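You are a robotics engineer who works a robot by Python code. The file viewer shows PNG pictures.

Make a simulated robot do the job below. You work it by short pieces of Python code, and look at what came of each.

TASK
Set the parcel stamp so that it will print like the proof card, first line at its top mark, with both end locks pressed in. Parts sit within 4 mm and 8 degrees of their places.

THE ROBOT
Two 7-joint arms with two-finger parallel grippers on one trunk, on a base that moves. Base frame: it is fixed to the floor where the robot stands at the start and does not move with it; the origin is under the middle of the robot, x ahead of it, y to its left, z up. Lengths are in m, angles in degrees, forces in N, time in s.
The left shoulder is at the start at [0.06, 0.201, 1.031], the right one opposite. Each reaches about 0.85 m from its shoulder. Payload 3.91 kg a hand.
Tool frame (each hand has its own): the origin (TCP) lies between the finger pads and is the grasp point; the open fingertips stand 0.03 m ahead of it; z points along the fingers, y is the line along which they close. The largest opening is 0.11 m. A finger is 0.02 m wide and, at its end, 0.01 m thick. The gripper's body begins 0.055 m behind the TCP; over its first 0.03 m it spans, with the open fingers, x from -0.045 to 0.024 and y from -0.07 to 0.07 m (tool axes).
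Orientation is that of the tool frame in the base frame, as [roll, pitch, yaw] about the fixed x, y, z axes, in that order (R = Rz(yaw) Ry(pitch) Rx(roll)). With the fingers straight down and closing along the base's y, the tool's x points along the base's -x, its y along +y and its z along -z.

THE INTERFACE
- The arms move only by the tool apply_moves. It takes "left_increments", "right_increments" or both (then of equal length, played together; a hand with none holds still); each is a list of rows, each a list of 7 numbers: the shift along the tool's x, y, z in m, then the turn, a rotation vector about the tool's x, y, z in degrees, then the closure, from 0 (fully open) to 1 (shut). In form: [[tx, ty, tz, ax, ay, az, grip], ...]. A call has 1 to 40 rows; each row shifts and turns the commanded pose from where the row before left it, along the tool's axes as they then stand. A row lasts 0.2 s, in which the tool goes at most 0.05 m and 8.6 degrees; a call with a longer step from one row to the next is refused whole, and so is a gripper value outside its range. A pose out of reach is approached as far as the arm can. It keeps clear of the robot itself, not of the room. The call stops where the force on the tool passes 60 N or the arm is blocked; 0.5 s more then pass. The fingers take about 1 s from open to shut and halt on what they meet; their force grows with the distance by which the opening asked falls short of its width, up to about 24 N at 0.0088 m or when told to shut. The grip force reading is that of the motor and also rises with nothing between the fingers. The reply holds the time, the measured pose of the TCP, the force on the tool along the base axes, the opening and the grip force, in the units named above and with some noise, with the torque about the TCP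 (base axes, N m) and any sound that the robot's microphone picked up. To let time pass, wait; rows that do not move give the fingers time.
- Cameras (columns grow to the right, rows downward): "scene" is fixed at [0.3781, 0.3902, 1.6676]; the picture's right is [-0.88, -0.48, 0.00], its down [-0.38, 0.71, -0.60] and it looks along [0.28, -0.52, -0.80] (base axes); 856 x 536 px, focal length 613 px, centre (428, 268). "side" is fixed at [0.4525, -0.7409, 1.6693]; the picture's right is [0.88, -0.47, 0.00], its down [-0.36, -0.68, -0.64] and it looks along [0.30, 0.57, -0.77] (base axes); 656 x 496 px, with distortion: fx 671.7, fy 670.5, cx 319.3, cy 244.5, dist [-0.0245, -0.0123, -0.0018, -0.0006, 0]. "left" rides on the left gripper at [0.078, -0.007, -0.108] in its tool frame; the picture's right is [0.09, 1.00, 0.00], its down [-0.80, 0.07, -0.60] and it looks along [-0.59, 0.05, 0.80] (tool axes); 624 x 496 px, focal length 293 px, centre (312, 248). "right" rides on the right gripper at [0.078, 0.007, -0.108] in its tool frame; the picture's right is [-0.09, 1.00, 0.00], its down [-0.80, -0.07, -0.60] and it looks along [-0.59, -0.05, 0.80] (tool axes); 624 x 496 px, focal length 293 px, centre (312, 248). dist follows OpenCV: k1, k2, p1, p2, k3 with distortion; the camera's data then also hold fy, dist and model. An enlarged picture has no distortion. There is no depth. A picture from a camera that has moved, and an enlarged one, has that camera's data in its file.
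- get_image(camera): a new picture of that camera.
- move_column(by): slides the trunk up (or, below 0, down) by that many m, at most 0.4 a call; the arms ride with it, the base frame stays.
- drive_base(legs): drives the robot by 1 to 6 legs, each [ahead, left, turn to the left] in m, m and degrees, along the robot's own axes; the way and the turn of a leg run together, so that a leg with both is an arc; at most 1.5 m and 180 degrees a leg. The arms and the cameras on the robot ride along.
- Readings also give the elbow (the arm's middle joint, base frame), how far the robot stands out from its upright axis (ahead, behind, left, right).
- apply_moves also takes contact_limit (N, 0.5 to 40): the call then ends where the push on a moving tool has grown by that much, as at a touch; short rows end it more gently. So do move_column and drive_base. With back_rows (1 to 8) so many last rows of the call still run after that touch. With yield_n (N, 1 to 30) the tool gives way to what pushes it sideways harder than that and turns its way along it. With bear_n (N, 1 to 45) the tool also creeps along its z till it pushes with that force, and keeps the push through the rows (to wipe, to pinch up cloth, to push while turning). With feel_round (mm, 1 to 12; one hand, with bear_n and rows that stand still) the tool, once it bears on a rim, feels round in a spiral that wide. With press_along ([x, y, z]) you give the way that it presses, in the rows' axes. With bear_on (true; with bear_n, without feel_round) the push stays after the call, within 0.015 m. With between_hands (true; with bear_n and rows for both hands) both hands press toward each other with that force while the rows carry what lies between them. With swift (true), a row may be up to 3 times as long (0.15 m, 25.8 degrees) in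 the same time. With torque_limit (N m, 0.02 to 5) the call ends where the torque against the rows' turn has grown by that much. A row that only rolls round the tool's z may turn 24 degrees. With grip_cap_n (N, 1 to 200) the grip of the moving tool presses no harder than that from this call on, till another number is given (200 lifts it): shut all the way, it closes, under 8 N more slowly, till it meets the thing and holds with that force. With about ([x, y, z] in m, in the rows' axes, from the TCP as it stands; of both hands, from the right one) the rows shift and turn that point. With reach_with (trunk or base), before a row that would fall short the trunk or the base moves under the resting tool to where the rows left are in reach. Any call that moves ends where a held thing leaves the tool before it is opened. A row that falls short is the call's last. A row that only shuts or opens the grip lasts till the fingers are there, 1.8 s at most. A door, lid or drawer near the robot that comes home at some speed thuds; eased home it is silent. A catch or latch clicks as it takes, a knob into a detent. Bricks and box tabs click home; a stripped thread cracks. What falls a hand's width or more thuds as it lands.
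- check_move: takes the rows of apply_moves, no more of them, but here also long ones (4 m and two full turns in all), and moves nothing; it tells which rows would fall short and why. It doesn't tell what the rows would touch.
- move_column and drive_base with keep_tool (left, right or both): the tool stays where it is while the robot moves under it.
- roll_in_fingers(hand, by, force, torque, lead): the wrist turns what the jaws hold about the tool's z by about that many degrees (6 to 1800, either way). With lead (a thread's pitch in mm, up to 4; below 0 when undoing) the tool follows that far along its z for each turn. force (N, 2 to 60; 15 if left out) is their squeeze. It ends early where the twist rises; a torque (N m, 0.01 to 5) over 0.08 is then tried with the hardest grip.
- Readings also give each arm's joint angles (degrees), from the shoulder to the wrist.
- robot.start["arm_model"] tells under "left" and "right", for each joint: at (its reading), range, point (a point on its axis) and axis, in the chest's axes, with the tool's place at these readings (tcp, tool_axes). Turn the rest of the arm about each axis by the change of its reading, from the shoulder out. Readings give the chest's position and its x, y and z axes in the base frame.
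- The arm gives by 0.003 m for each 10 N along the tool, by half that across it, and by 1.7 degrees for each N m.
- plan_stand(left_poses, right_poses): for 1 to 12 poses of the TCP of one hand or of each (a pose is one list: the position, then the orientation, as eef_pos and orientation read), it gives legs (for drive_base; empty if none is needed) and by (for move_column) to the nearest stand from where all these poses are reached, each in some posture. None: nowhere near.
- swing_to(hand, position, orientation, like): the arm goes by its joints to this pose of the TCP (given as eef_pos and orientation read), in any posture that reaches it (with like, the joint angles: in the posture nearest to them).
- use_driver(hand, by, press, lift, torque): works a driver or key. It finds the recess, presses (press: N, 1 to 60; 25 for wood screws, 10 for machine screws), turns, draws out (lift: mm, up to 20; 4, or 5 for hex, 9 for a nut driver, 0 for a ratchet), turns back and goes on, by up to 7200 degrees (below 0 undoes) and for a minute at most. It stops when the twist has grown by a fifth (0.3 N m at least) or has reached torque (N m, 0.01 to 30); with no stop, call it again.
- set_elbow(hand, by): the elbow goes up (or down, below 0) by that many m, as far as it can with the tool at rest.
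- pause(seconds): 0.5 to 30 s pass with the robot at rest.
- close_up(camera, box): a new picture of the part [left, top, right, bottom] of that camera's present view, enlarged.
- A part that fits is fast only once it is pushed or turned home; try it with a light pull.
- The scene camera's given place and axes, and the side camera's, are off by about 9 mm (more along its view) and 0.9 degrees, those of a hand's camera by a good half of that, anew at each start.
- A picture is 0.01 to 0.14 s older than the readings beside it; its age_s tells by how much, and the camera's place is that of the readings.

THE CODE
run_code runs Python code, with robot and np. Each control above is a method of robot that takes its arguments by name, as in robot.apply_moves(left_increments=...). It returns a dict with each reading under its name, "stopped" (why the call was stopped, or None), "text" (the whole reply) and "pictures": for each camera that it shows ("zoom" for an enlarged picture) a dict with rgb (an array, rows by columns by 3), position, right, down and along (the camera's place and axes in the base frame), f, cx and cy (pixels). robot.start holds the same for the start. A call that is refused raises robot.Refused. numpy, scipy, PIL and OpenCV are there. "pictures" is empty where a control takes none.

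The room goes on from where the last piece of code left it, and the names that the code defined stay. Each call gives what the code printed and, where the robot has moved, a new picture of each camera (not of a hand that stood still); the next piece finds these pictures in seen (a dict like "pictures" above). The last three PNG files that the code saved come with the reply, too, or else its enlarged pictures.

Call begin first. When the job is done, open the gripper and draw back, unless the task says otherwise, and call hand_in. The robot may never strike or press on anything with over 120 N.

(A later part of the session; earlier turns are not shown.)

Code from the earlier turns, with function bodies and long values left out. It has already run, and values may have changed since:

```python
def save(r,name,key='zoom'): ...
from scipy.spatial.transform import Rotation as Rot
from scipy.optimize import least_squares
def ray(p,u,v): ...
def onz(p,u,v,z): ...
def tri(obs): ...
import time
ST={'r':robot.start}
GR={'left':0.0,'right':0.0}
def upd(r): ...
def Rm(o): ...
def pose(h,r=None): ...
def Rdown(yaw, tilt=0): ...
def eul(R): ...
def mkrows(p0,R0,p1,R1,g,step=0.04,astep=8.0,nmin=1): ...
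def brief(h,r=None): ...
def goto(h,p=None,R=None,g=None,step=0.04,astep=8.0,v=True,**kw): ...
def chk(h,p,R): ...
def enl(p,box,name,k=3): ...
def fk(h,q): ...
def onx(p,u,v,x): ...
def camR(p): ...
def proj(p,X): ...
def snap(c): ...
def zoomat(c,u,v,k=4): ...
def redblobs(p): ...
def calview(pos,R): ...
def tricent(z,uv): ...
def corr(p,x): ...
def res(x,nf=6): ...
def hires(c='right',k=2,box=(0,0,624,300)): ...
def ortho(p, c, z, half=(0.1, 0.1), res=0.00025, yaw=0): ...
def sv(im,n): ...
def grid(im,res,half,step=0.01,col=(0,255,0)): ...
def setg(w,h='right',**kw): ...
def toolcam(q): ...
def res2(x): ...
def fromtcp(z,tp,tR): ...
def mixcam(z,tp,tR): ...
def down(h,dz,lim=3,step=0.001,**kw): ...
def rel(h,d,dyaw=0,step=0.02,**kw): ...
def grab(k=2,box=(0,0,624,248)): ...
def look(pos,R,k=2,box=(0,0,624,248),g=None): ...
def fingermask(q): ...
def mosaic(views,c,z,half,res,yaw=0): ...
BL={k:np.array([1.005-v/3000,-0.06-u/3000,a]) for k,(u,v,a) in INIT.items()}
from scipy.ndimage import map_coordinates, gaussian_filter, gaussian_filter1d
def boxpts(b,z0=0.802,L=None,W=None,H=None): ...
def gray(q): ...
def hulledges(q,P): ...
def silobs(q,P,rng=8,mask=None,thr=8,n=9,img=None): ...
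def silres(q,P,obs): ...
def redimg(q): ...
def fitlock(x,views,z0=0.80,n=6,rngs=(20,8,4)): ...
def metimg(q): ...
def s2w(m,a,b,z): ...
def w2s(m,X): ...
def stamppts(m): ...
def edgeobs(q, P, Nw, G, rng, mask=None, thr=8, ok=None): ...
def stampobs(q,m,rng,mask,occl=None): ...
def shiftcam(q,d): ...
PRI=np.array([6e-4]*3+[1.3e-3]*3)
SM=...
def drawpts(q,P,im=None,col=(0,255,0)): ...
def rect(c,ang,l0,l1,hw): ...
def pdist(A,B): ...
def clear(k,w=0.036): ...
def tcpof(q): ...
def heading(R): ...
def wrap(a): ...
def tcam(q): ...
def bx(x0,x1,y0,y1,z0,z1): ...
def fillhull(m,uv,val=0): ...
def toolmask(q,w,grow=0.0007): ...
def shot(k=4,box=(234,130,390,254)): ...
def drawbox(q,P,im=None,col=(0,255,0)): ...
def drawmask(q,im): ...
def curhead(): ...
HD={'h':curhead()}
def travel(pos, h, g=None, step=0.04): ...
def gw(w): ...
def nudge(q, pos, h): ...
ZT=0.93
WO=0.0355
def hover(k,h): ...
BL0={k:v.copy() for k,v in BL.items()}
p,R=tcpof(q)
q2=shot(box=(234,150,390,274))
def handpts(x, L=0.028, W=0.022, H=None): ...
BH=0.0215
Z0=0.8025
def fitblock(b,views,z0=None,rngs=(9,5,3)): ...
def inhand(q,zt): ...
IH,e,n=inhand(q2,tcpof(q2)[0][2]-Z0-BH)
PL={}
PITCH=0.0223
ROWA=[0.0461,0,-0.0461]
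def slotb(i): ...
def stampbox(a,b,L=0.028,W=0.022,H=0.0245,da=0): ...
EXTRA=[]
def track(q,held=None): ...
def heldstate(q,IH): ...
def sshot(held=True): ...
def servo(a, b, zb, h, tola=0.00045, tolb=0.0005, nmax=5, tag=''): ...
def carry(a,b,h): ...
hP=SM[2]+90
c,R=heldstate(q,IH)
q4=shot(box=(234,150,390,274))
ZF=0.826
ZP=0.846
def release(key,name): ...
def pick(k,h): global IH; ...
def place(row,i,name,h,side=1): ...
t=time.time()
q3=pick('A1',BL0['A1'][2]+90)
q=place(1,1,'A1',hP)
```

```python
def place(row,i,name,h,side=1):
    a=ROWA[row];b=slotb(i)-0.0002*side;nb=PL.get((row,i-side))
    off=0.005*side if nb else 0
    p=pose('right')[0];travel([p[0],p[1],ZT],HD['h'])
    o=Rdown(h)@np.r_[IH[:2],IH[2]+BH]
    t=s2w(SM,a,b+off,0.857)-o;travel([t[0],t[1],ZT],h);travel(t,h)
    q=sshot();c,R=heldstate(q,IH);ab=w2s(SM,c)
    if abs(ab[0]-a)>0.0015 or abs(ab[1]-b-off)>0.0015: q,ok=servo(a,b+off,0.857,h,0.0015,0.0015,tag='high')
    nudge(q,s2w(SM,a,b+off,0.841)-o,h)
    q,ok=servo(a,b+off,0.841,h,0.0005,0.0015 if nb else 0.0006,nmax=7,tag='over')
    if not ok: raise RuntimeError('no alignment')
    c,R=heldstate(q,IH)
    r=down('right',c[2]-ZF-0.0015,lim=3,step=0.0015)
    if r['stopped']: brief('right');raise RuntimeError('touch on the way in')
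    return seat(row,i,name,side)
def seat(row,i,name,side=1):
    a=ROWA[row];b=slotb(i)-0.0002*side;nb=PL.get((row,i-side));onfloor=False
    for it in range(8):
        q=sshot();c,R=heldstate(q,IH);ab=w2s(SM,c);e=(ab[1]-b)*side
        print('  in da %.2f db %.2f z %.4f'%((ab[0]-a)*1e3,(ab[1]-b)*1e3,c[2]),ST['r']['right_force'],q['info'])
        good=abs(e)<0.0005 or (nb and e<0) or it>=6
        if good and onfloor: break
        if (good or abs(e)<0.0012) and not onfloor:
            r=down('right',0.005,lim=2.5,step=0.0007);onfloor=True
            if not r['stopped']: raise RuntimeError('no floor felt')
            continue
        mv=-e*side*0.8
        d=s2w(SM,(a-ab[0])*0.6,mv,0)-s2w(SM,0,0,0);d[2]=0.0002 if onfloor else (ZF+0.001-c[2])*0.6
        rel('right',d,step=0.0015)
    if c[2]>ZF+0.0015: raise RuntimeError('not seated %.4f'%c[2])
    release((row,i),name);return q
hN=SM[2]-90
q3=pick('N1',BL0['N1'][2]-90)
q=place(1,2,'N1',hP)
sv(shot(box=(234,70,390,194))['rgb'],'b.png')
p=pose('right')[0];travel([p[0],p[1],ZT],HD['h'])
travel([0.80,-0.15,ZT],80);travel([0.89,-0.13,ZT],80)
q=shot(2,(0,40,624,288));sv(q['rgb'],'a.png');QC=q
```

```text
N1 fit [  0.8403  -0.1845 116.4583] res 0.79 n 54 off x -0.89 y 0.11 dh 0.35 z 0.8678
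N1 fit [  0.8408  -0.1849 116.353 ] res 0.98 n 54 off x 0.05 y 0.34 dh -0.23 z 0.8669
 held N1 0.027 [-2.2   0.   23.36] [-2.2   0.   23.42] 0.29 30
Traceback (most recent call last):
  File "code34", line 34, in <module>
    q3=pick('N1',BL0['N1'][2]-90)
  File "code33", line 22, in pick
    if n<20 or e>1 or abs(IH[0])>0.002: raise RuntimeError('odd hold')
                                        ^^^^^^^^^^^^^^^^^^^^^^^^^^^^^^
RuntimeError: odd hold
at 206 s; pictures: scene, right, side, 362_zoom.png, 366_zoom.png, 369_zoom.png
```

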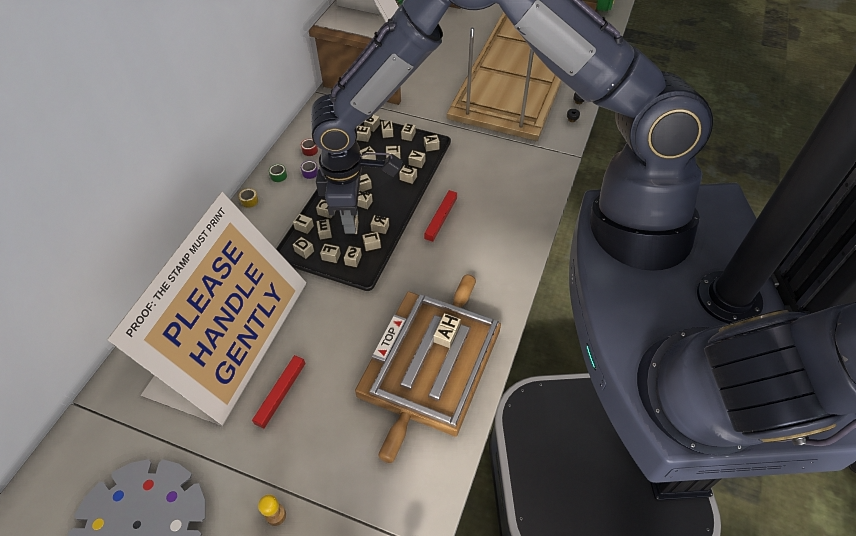

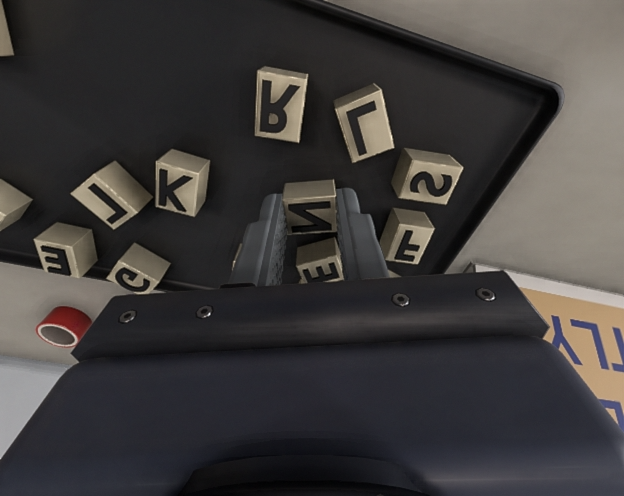

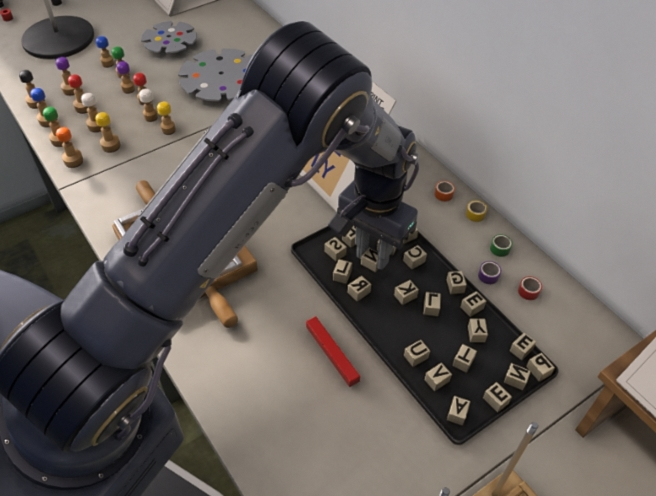

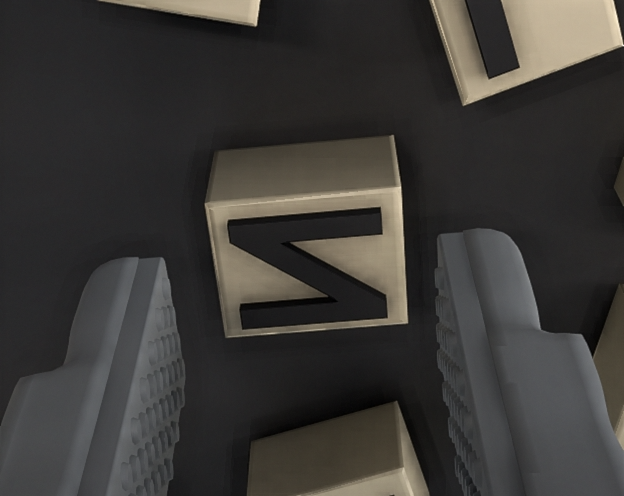

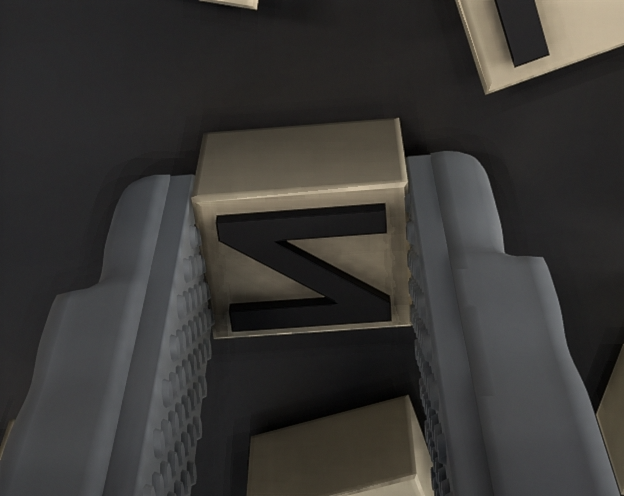

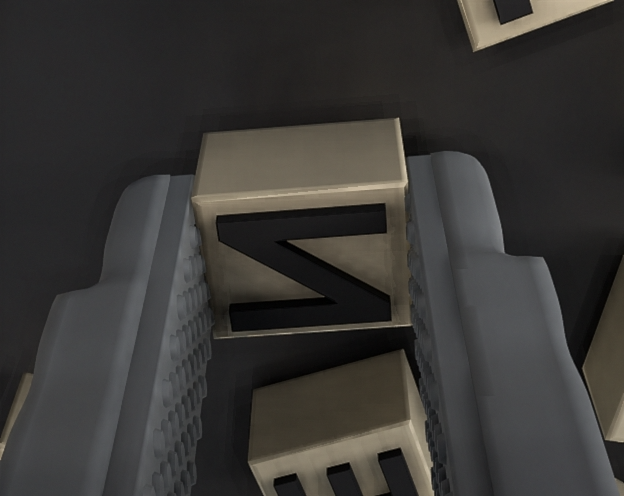

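```python
def grip(k,h):
    global IH
    for it in range(5):
        q=shot(box=(234,150,390,274));nb,e,n=fitblock(BL[k],[q],rngs=(6,3,2))
        p,R=tcpof(q);hh=h+wrap(nb[2]-BL0[k][2])
        d=Rdown(hh).T@np.r_[nb[:2]-p[:2],0]*1000;dh=wrap(hh-heading(R))
        print(' ',k,'low res %.2f n %d off x %.2f y %.2f dh %.2f z %.4f'%(e,n,d[0],d[1],dh,p[2]))
        if n<15 or e>1.5 or abs(d[0])>4: raise RuntimeError('bad fit')
        BL[k]=nb
        if abs(d[0])<0.7 and abs(d[1])<1.2 and abs(dh)<2 and abs(p[2]-ZP)<0.0008 or it==4: break
        nudge(q,[nb[0],nb[1],ZP],hh)
    r=setg(0.0);q2=shot(box=(234,150,390,274))
    if not 0.026<q2['w']<0.0285: brief('right');raise RuntimeError('odd width')
    zt=tcpof(q2)[0][2]-Z0-BH
    rel('right',[0,0,0.012],step=0.004);q3=shot(box=(234,150,390,274))
    a=inhand(q2,zt);IH,e,n=inhand(q3,a[0][2]);print(' held',k,q3['w'],(a[0][:3]*1000).round(2),(IH[:3]*1000).round(2),round(e,2),n)
    if n<20 or e>1.2 or abs(IH[0])>0.0017: raise RuntimeError('odd hold')
    rel('right',[0,0,0.06]);return q3
def pick(k,h):
    p=pose('right')[0]
    if p[2]<ZT-0.01: travel([p[0],p[1],ZT],HD['h'])
    b=BL[k];travel([b[0],b[1],ZT],h,g=gw(WO))
    q=hover(k,h);p,R=tcpof(q)
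    r=down('right',p[2]-ZP,lim=4,step=0.003)
    if r['stopped']: brief('right');raise RuntimeError('touch on the way down')
    return grip(k,h)
r=down('right',0.016,lim=2.5);brief('right')
setg(WO)
q3=grip('N1',BL0['N1'][2]-90)
q=place(1,2,'N1',hP)
sv(shot(box=(234,70,390,194))['rgb'],'b.png')
p=pose('right')[0];travel([p[0],p[1],ZT],HD['h'])
travel([0.80,-0.15,ZT],80);travel([0.89,-0.13,ZT],80)
q=shot(2,(0,40,624,288));sv(q['rgb'],'a.png');QC=q
```

```text
right t 209.4 pos [0.8404, -0.188, 0.8458] ori [-179.8, -0.4, -153.4] F [0.3, -0.1, 0.5] w 0.027 gf 23.6 q [5.1, 53.6, -9.5, 84.3, -19.1, 40.7, 8.1] STOP:stopped in row 14 (right hand): the force on the tool changed by as much as was asked; the commanded pose now lies on the row's line, as far along as the tool got
numpy/_core/fromnumeric.py:3860: RuntimeWarning: Mean of empty slice.
  return _methods._mean(a, axis=axis, dtype=dtype,
numpy/_core/_methods.py:144: RuntimeWarning: invalid value encountered in scalar divide
  ret = ret.dtype.type(ret / rcount)
  N1 low res nan n 0 off x -91024.95 y 735615.49 dh -173.17 z 0.8459
Traceback (most recent call last):
  File "code35", line 30, in <module>
    q3=grip('N1',BL0['N1'][2]-90)
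  File "code35", line 9, in grip
    if n<15 or e>1.5 or abs(d[0])>4: raise RuntimeError('bad fit')
                                     ^^^^^^^^^^^^^^^^^^^^^^^^^^^^^
RuntimeError: bad fit
at 211 s; pictures: scene, right, side, 374_zoom.png
```

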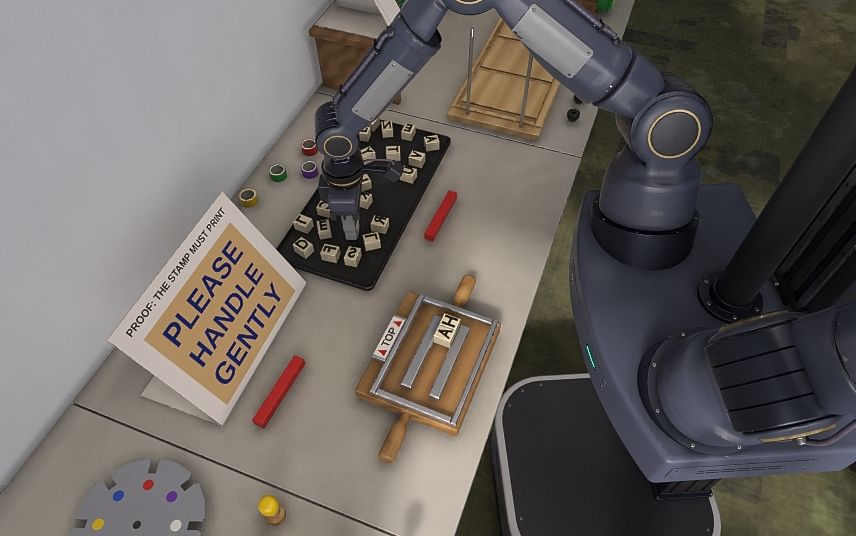

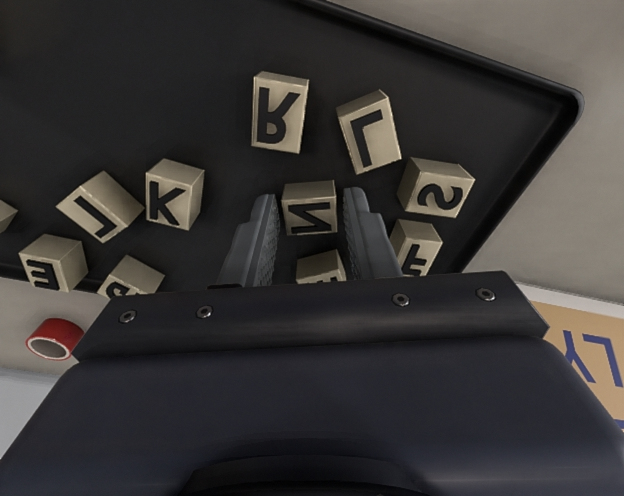

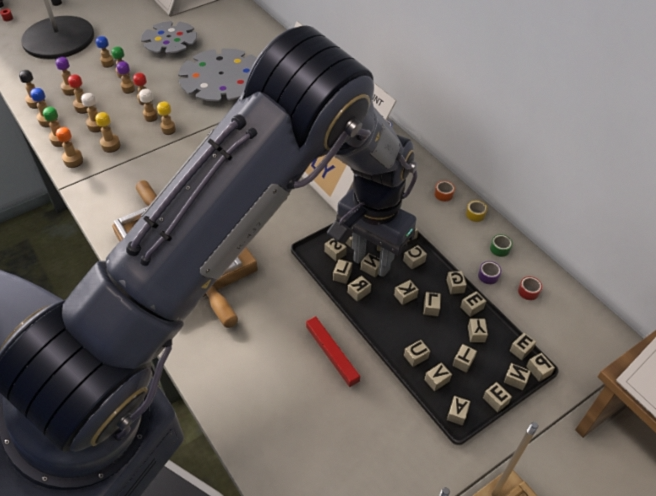

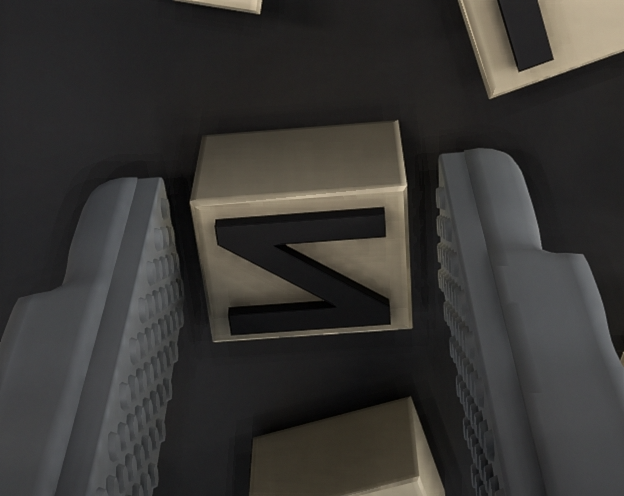

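```python
def fitblock(b,views,z0=None,rngs=(9,5,3)):
    z0=Z0 if z0 is None else z0; x=np.array(b,float);x0=x.copy()
    for rg in rngs:
        O=[silobs(q,boxpts(x,z0),rg*q['f']/585,q['fm'],thr=6) for q in views]
        s=least_squares(lambda y:np.r_[sum([silres(q,boxpts(y,z0),o) for q,o in zip(views,O)],[]),(y-x0)/[0.003,0.003,5]],x,loss='soft_l1',f_scale=1.5,x_scale=[1e-3,1e-3,3]);x=s.x
    return x,np.median(np.abs(s.fun)),len(s.fun)-3
p,R=pose('right');BL['N1'][:2]=(p+R@[-0.0025,0,0])[:2]
q3=grip('N1',BL0['N1'][2]-90)
q=place(1,2,'N1',hP)
sv(shot(box=(234,70,390,194))['rgb'],'b.png')
p=pose('right')[0];travel([p[0],p[1],ZT],HD['h'])
travel([0.80,-0.15,ZT],80);travel([0.89,-0.13,ZT],80)
q=shot(2,(0,40,624,288));sv(q['rgb'],'a.png');QC=q
```

```text
N1 low res 1.02 n 54 off x -1.80 y -0.31 dh -0.55 z 0.8459
  N1 low res 0.73 n 54 off x 0.47 y 0.56 dh 0.04 z 0.8455
 held N1 0.0269 [-0.7   0.   22.26] [-0.73  0.   22.33] 0.21 30
  over da -0.70 db 0.02 z 0.8403 dh 0.18 tilt 0.15 n 87 nb 34 res 0.29 d [ 0.2 -0.7 -0.2]
  over da 0.08 db 0.34 z 0.8408 dh 0.16 tilt 0.22 n 90 nb 38 res 0.26 d [ 0.3 -0.1 -0.6]
right t 225.2 pos [0.5775, -0.0172, 0.8771] ori [-179.9, 0.2, -85.7] F [-1.1, 0.4, -0.2] w 0.0269 gf 24.2 q [-25.9, 53.8, 2.9, 106.6, -36.6, 34.8, -2.7] STOP:stopped in row 8 (right hand): the force on the tool changed by as much as was asked; the commanded pose now lies on the row's line, as far along as the tool got
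Traceback (most recent call last):
  File "code36", line 10, in <module>
    q=place(1,2,'N1',hP)
  File "code34", line 15, in place
    if r['stopped']: brief('right');raise RuntimeError('touch on the way in')
                                    ^^^^^^^^^^^^^^^^^^^^^^^^^^^^^^^^^^^^^^^^^
RuntimeError: touch on the way in
at 225 s; pictures: scene, right, side, 397_zoom.png, 400_zoom.png, 401_zoom.png
```

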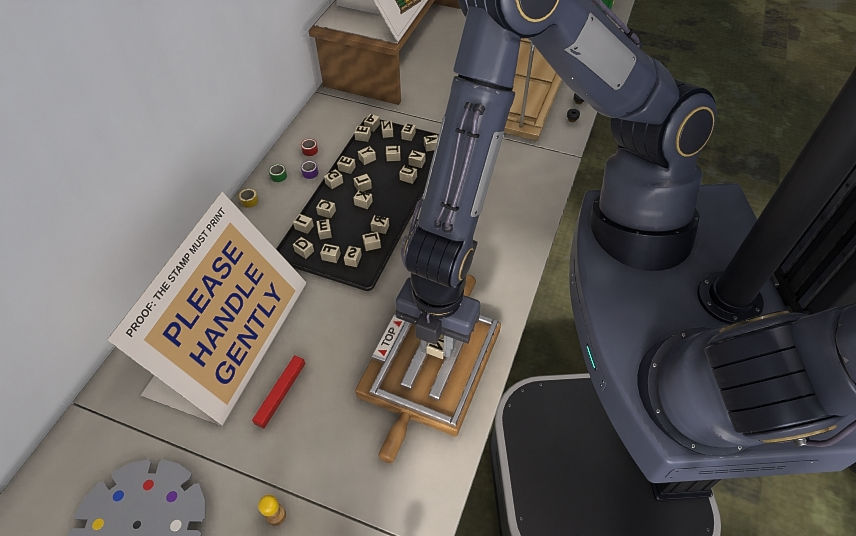

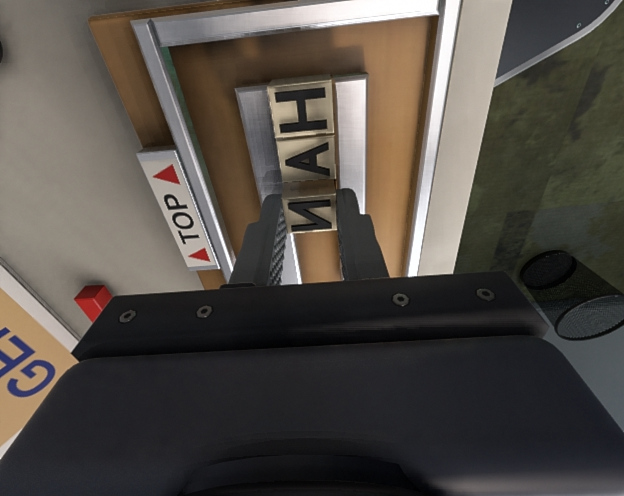

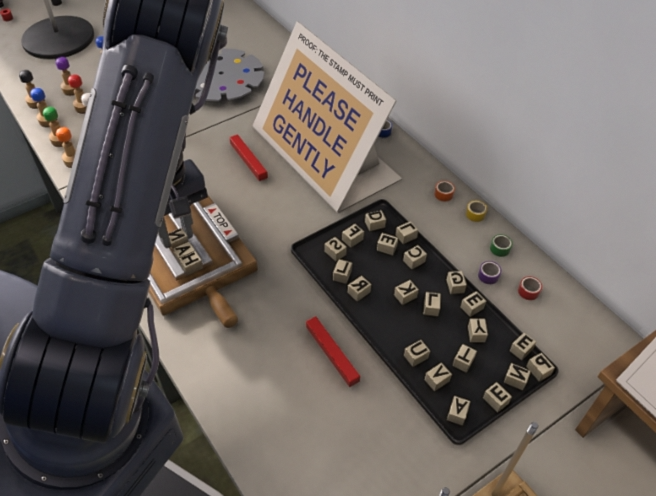

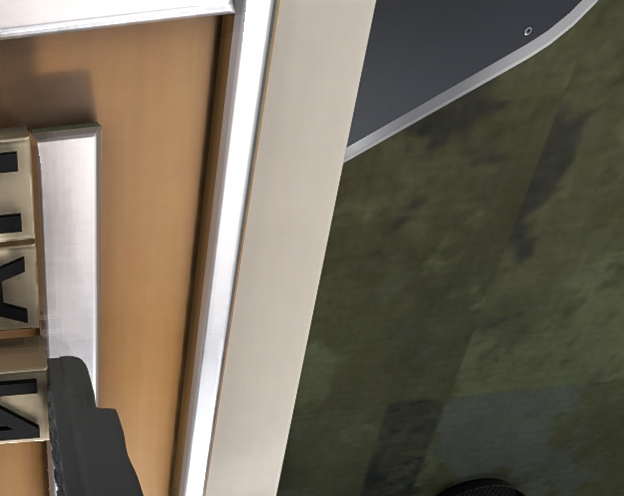

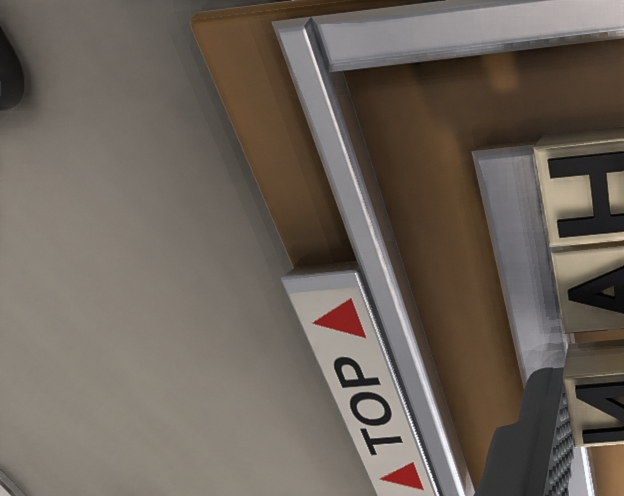

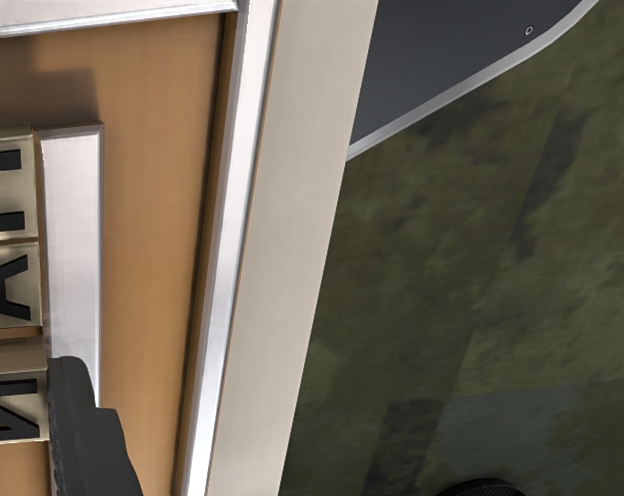

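```python
q=sshot();c,R=heldstate(q,IH);print(w2s(SM,c)*1000,c[2],heading(R),q['info'],ST['r']['right_force'],ST['r']['right_torque'])
q4=shot(box=(234,150,390,274));sv(np.hstack([q3['rgb'],q4['rgb']]),'a.png')
```

```text
[ 1.22 -6.15] 0.8334404729209225 94.24308748025065 n 84 nb 34 res 0.26 d [ 0.2 -0.7 -0.4] [-0.9, -0.9, -0.2] [0.0, 0.01, 0.0]
at 226 s; pictures: scene, side, a.png
```

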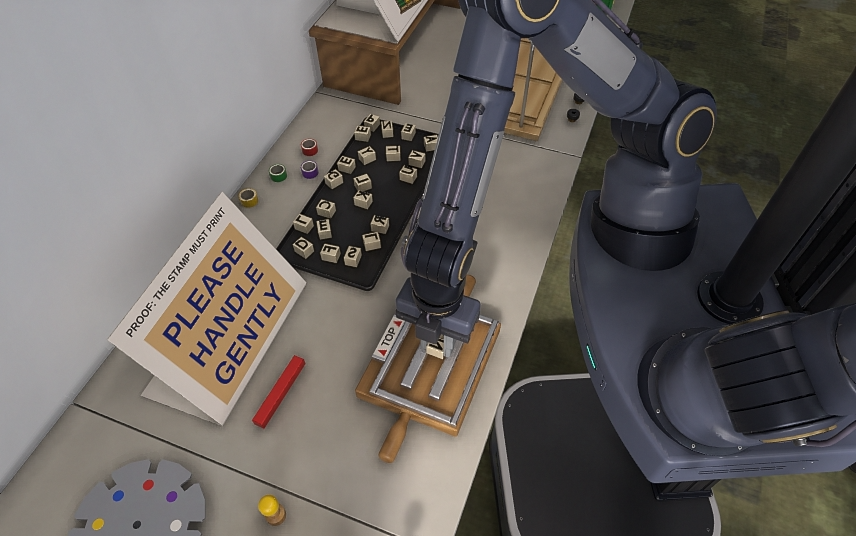

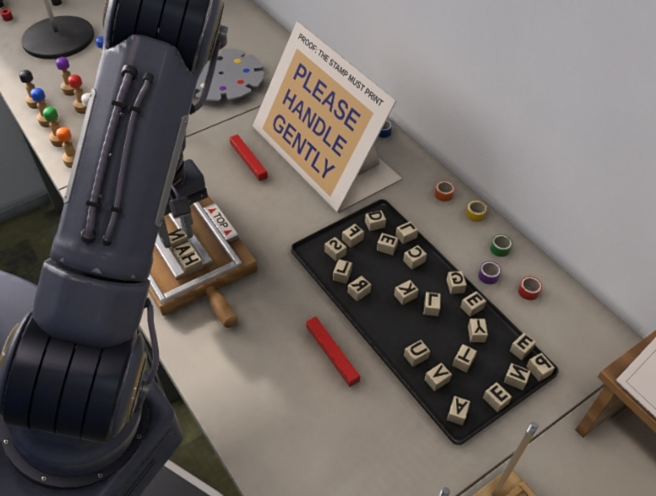

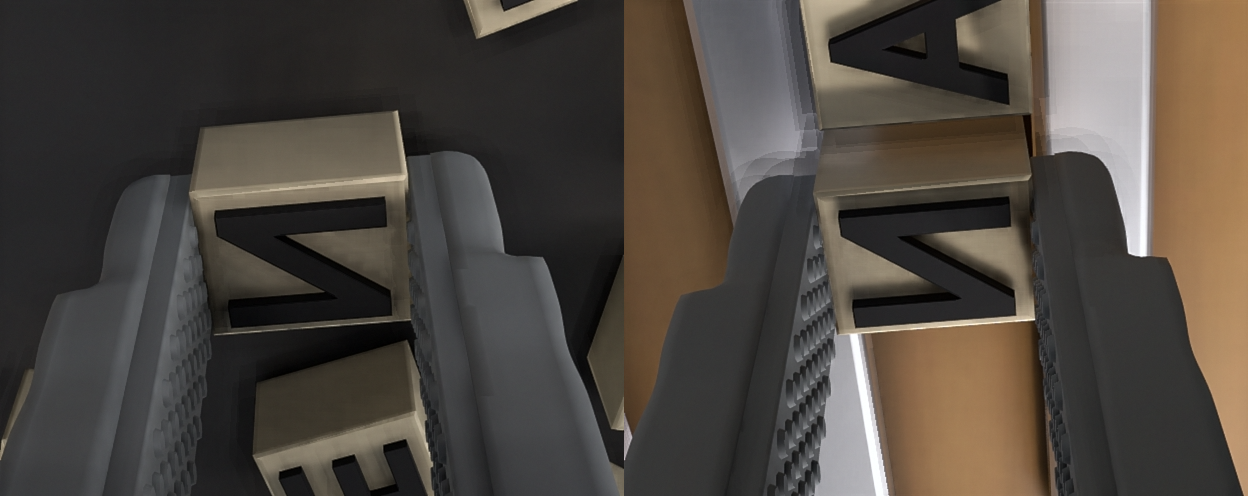

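```python
def enter(a,b,q):
    for it in range(6):
        c,R=heldstate(q,IH)
        r=down('right',c[2]-ZF-0.0015,lim=3,step=0.0015)
        if not r['stopped']: return
        q=sshot();c,R=heldstate(q,IH);ab=w2s(SM,c)
        print('  touch da %.2f db %.2f z %.4f'%((ab[0]-a)*1e3,(ab[1]-b)*1e3,c[2]),ST['r']['right_force'])
        if c[2]<ZF+0.002: return
        d=s2w(SM,(a-ab[0])*0.9,0,0)-s2w(SM,0,0,0);d[2]=0.0003
        rel('right',d);q=sshot()
    raise RuntimeError('does not go in')
def place(row,i,name,h,side=1):
    a=ROWA[row];b=slotb(i)-0.0002*side;nb=PL.get((row,i-side))
    off=0.005*side if nb else 0
    p=pose('right')[0];travel([p[0],p[1],ZT],HD['h'])
    o=Rdown(h)@np.r_[IH[:2],IH[2]+BH]
    t=s2w(SM,a,b+off,0.857)-o;travel([t[0],t[1],ZT],h);travel(t,h)
    q=sshot();c,R=heldstate(q,IH);ab=w2s(SM,c)
    if abs(ab[0]-a)>0.0015 or abs(ab[1]-b-off)>0.0015: q,ok=servo(a,b+off,0.857,h,0.0015,0.0015,tag='high')
    nudge(q,s2w(SM,a,b+off,0.840)-o,h)
    q,ok=servo(a,b+off,0.840,h,0.0005,0.0015 if nb else 0.0006,nmax=7,tag='over')
    if not ok: raise RuntimeError('no alignment')
    enter(a,b+off,q)
    return seat(row,i,name,side)
rel('right',s2w(SM,-0.0011,0,0.0003)-s2w(SM,0,0,0));q=sshot();c,R=heldstate(q,IH);print(w2s(SM,c)*1000,c[2])
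enter(0,-0.006,q);q=seat(1,2,'N1')
sv(shot(box=(234,70,390,194))['rgb'],'b.png')
p=pose('right')[0];travel([p[0],p[1],ZT],HD['h'])
travel([0.80,-0.15,ZT],80);travel([0.89,-0.13,ZT],80)
q=shot(2,(0,40,624,288));sv(q['rgb'],'a.png');QC=q
```

```text
[ 0.2645 -6.6902] 0.8337606705107539
  touch da 0.45 db -0.50 z 0.8332 [0.0, 0.0, 0.5]
  in da 0.10 db 5.82 z 0.8278 [-0.7, -0.9, -0.4] n 82 nb 34 res 0.27 d [ 0.1 -0.5  0. ]
  in da 0.17 db 0.62 z 0.8270 [0.1, -0.3, -0.1] n 83 nb 38 res 0.24 d [ 0.1 -0.2 -0.2]
  in da -0.23 db 0.33 z 0.8256 [-0.7, -0.4, 0.5] n 79 nb 34 res 0.29 d [ 0.6 -0.3 -0.5]
released N1 (1, 2) [ -0.21 -11.01] z 0.8256 F [0.0, -0.2, -0.5]
at 244 s; pictures: scene, right, side, b.png, a.png
```

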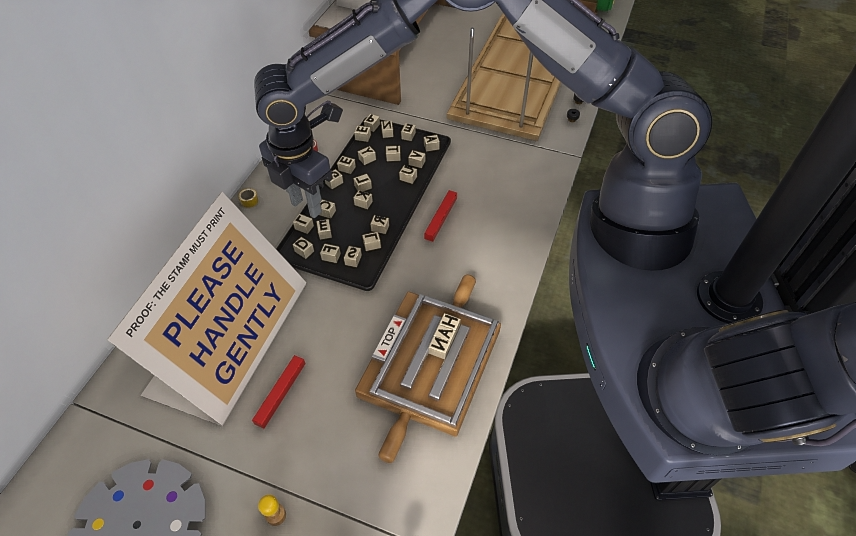

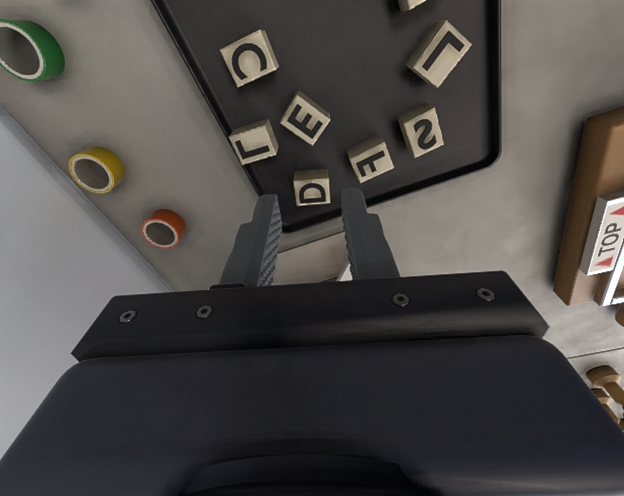

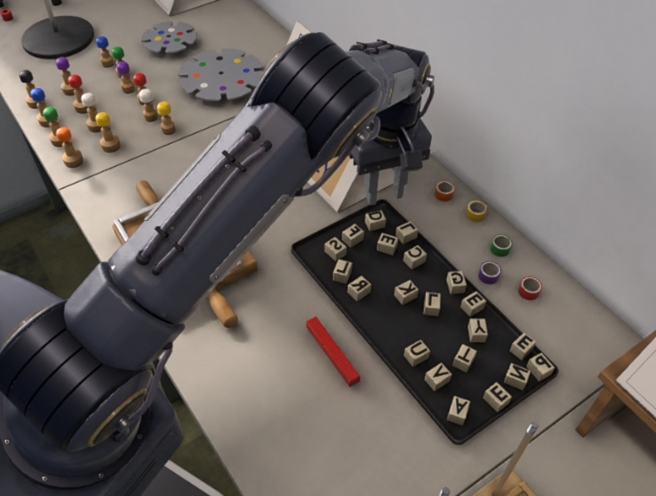

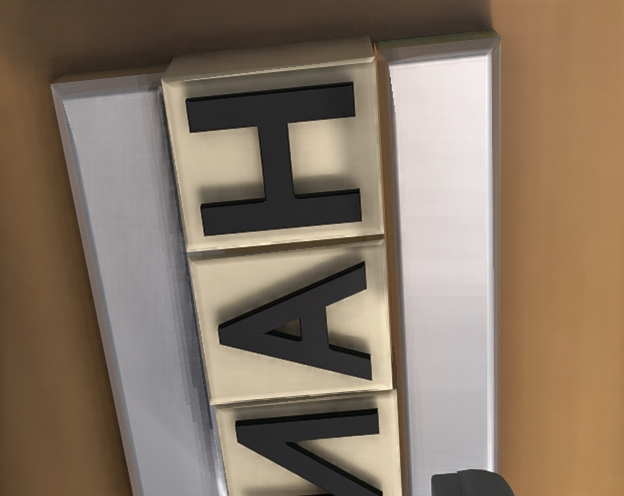

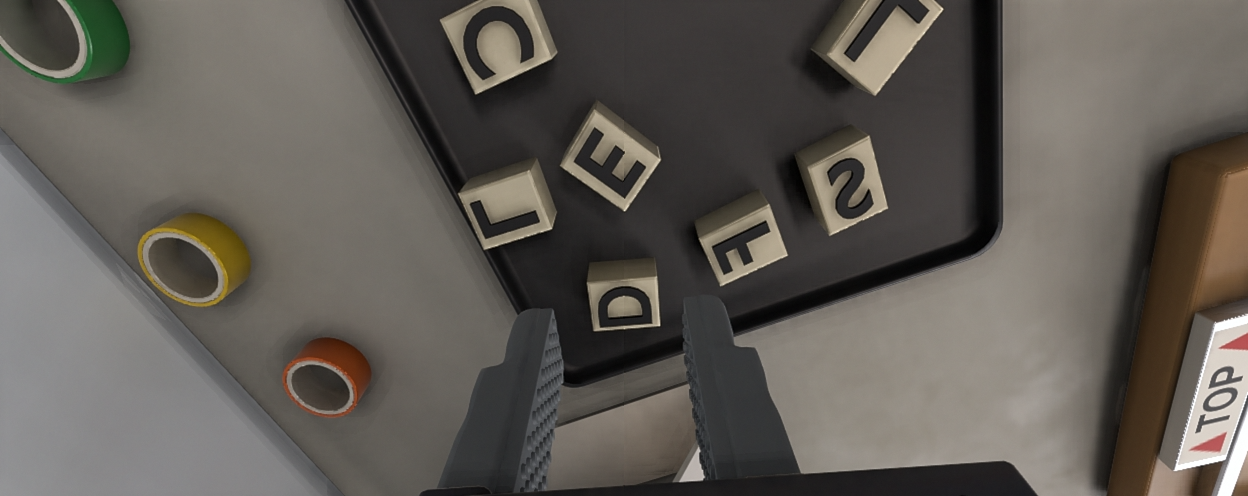

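```python
q3=pick('D',BL0['D'][2]-90)
p=pose('right')[0];travel([0.80,-0.17,ZT],HD['h'])
travel([0.68,-0.12,ZT],0)
q=place(1,3,'D',hN)
sv(q3['rgb'],'a.png');sv(q['rgb'],'b.png');brief('right')
```

```text
D fit [  0.8955  -0.1066 169.81  ] res 0.73 n 54 off x 2.45 y 0.83 dh 0.02 z 0.8675
D fit [  0.8957  -0.1067 169.8782] res 0.80 n 54 off x -1.00 y -0.80 dh 0.02 z 0.8663
D fit [  0.8948  -0.1065 169.7359] res 0.78 n 54 off x 0.68 y 0.19 dh 0.00 z 0.8650
  D low res 0.87 n 54 off x 0.07 y -0.72 dh -0.02 z 0.8452
  D low res 0.98 n 54 off x 0.82 y -0.19 dh -0.09 z 0.8469
  D low res 0.70 n 54 off x 0.14 y 0.45 dh 0.10 z 0.8441
  D low res 0.98 n 54 off x -0.29 y -0.09 dh -0.09 z 0.8479
  D low res 1.23 n 54 off x -0.71 y -0.07 dh -0.10 z 0.8459
 held D 0.0273 [-0.86  0.   22.38] [-0.9   0.   22.48] 0.24 30
  high da 2.10 db 0.85 z 0.8566 dh 0.38 tilt 0.19 n 81 nb 28 res 0.25 d [ 0.3 -0.5 -0.6]
  high da -0.00 db -0.05 z 0.8578 dh -0.18 tilt 0.41 n 85 nb 31 res 0.23 d [ 1.1 -0.5 -0.2]
  over da -1.62 db -0.02 z 0.8404 dh 0.21 tilt 0.32 n 81 nb 32 res 0.27 d [-0.5  0.1 -1.1]
  over da 1.11 db 0.17 z 0.8405 dh 0.24 tilt 0.19 n 78 nb 28 res 0.24 d [ 0.1 -0.2  0.1]
  over da -1.22 db 0.36 z 0.8396 dh -0.28 tilt 0.30 n 78 nb 29 res 0.24 d [-0.5 -0.  -0.3]
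  over da 0.51 db 0.06 z 0.8405 dh 0.02 tilt 0.18 n 81 nb 31 res 0.25 d [ 0.4 -0.6 -0.5]
  over da -0.61 db -0.59 z 0.8398 dh 0.02 tilt 0.17 n 80 nb 29 res 0.25 d [-0.2  0.3 -0.4]
  over da -0.34 db 0.48 z 0.8400 dh 0.03 tilt 0.17 n 80 nb 29 res 0.24 d [ 0.1  0.3 -0.1]
  in da -0.12 db 6.17 z 0.8279 [-1.4, 0.6, 0.1] n 77 nb 30 res 0.24 d [-0.2  0.1 -0.2]
  in da 0.37 db 0.88 z 0.8273 [0.4, 0.4, 0.4] n 82 nb 31 res 0.25 d [-0.4 -0.1 -0.6]
  in da 0.13 db 1.38 z 0.8257 [0.0, 0.0, -0.3] n 81 nb 30 res 0.24 d [ 0.3 -0.1 -0.8]
  in da 0.24 db 0.22 z 0.8257 [0.6, 0.4, 0.3] n 82 nb 31 res 0.25 d [-0.2  0.1 -0.6]
released D (1, 3) [ 0.24 11.19] z 0.8257 F [0.3, 0.2, 0.2]
right t 288.5 pos [0.575, 0.0007, 0.9058] ori [-179.8, -0.3, 94.4] F [0.3, 0.2, 0.2] w 0.0339 gf 0.1 q [-56.3, 57.9, -34.2, 103.6, 20.4, 37.2, 132.2]
at 288 s; pictures: scene, right, side, a.png, b.png
```

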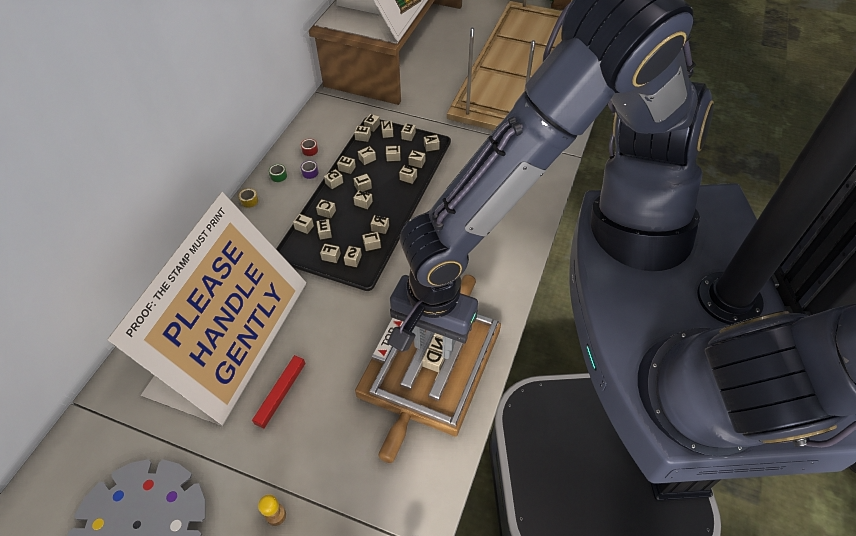

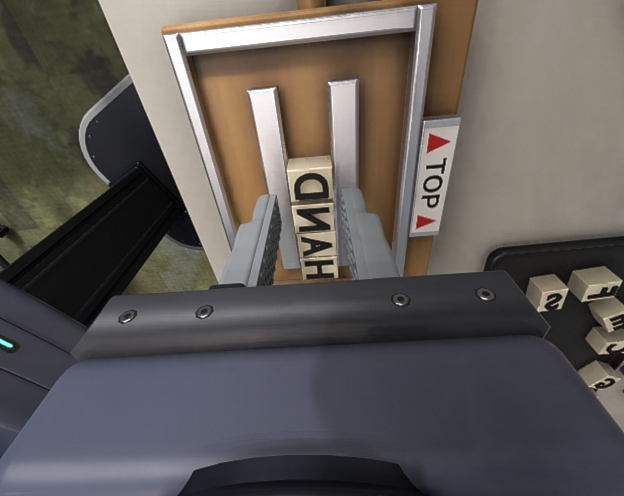

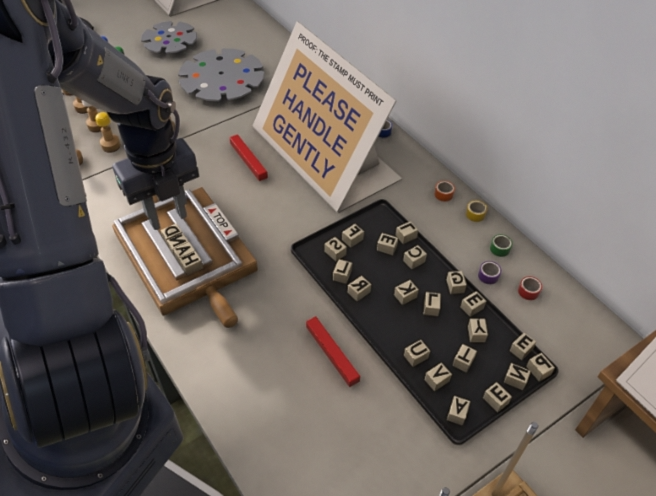

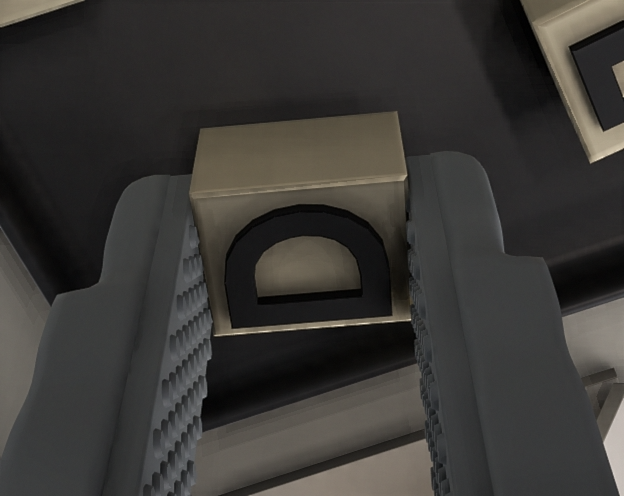

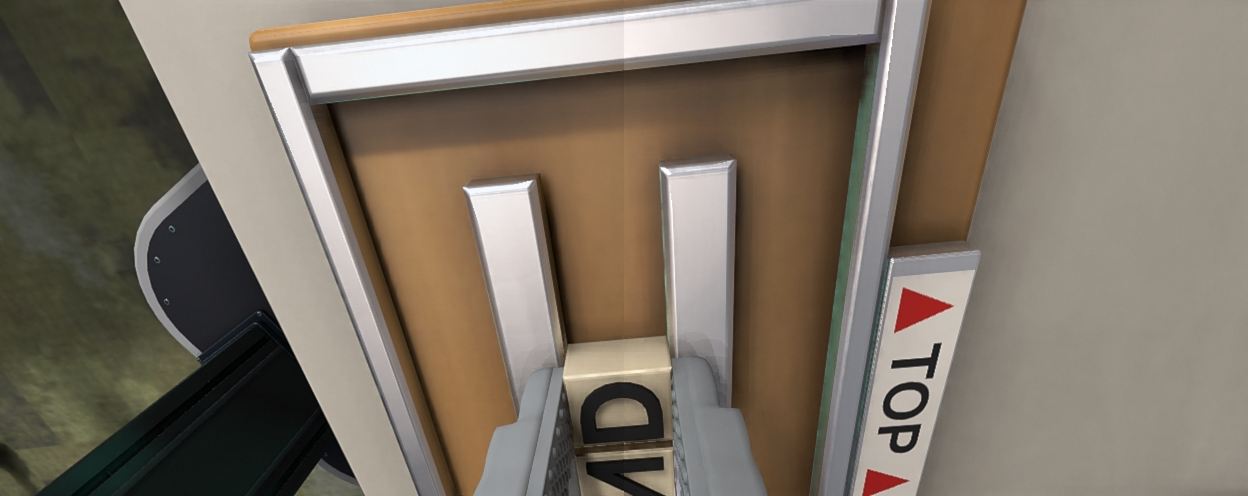

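```python
def nudge(q,pos,h):
    p,R=tcpof(q);pm,Rm_=pose('right')
    d=np.array(pos)-p;d=np.where(np.abs(d)<0.001,d*0.6,d-np.sign(d)*0.0004)
    rv=Rot.from_matrix(Rdown(h)@R.T).as_rotvec();t=np.radians(0.4);rv=np.where(np.abs(rv)<t,rv*0.5,rv-np.sign(rv)*t*0.5)
    Rt=Rot.from_rotvec(rv).as_matrix()@Rm_
    return upd(robot.apply_moves(right_increments=mkrows(pm,Rm_,pm+d,Rt,GR['right'],0.02,8)))
VIA=[0.70,-0.17,ZT]
def via(h):
    p=pose('right')[0]
    if p[2]<ZT-0.01: travel([p[0],p[1],ZT],HD['h'])
    travel(VIA,h)
def job(k,h,row,i,hp,side=1):
    assert abs(wrap((h-BL0[k][2])-(hp-SM[2])))<1 or k[0] in 'HNS'
    via((HD['h']+h)/2);q3=pick(k,h);via((h+hp)/2);q=place(row,i,k,hp,side);return q3,q
q3,q=job('L3',BL0['L3'][2]+90,1,4,hP)
q3,q=job('E3',BL0['E3'][2]+90-360,1,5,hP)
sv(q3['rgb'],'a.png');sv(q['rgb'],'b.png');brief('right')
```

```text
L3 fit [ 0.792  -0.1749 42.4625] res 0.52 n 54 off x -0.70 y 0.33 dh -0.05 z 0.8685
  L3 low res 1.03 n 54 off x -0.46 y 0.13 dh 0.36 z 0.8438
  L3 low res 0.81 n 54 off x -1.67 y 0.51 dh 0.48 z 0.8480
  L3 low res 1.03 n 54 off x 0.72 y -0.31 dh 0.21 z 0.8450
  L3 low res 0.81 n 54 off x 0.03 y 0.22 dh -0.04 z 0.8460
 held L3 0.0269 [-0.06  0.   21.73] [-0.14  0.   21.88] 0.24 30
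  over da -0.43 db -0.43 z 0.8405 dh 0.13 tilt 0.30 n 68 nb 6 res 0.27 d [ 0.3 -0.3 -0.7]
  touch da -1.89 db 0.15 z 0.8343 [0.5, -0.2, -0.3]
  touch da -0.68 db 0.05 z 0.8329 [-0.1, -0.3, 0.2]
  in da 0.32 db 4.89 z 0.8277 [-2.8, -0.2, 0.6] n 61 nb 0 res 0.27 d [-0.6 -0.   0.2]
  in da 0.30 db 2.07 z 0.8267 [-1.6, -0.3, -0.8] n 60 nb 1 res 0.26 d [ 0.3 -0.3 -0.2]
  in da 0.29 db -0.18 z 0.8275 [-0.8, 0.3, -0.3] n 62 nb 1 res 0.24 d [-0.4 -0.3  0.1]
  in da 0.05 db -0.29 z 0.8256 [-0.5, -1.0, -0.2] n 60 nb 1 res 0.24 d [ 0.2 -0.3 -0.3]
released L3 (1, 4) [ 0.11 32.93] z 0.8257 F [-0.2, 0.0, 0.4]
E3 fit [  0.9596  -0.4212 194.928 ] res 0.78 n 54 off x -1.46 y -0.01 dh -0.31 z 0.8667
E3 fit [  0.9599  -0.4224 194.9145] res 0.72 n 54 off x -0.11 y -0.09 dh -0.30 z 0.8653
  E3 low res 0.78 n 54 off x -1.25 y -0.92 dh 0.26 z 0.8458
  E3 low res 0.78 n 53 off x -0.37 y -0.10 dh 0.15 z 0.8469
  E3 low res 0.88 n 53 off x -0.40 y -0.12 dh 0.11 z 0.8468
  E3 low res 0.90 n 53 off x -0.13 y 0.01 dh 0.14 z 0.8458
 held E3 0.0271 [-0.03  0.   22.08] [-0.07  0.   22.16] 0.0 30
  over da 0.35 db -0.54 z 0.8403 dh -0.24 tilt 0.21 n 60 nb 3 res 0.25 d [-0.1 -0.  -0.1]
  touch da 1.35 db 0.05 z 0.8339 [-0.1, 0.7, 1.1]
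  in da 0.28 db 4.76 z 0.8284 [-0.5, -0.1, 0.5] n 60 nb 3 res 0.25 d [0.2 0.3 0.1]
  in da -0.43 db 0.74 z 0.8272 [0.2, 0.5, -0.6] n 66 nb 8 res 0.25 d [-0.1 -0.2  0. ]
  in da 0.05 db 0.82 z 0.8259 [0.2, -0.3, -1.1] n 65 nb 9 res 0.26 d [ 0.2 -0.  -0.1]
  in da -0.04 db 0.85 z 0.8256 [0.0, 0.9, 1.6] n 64 nb 8 res 0.26 d [ 0.2  0.1 -0.1]
  in da 0.23 db -0.30 z 0.8258 [-0.7, -0.6, 0.0] n 66 nb 9 res 0.25 d [0.1 0.6 0.5]
released E3 (1, 5) [ 0.24 55.22] z 0.8258 F [-1.0, -0.1, 1.2]
right t 374.4 pos [0.5725, 0.0438, 0.9061] ori [-179.9, 0.1, -85.8] F [-1.0, -0.1, 1.2] w 0.0339 gf 0.0 q [-30.2, 56.4, 5.0, 94.8, -30.5, 44.3, -5.2]
at 374 s; pictures: scene, right, side, a.png, b.png
```

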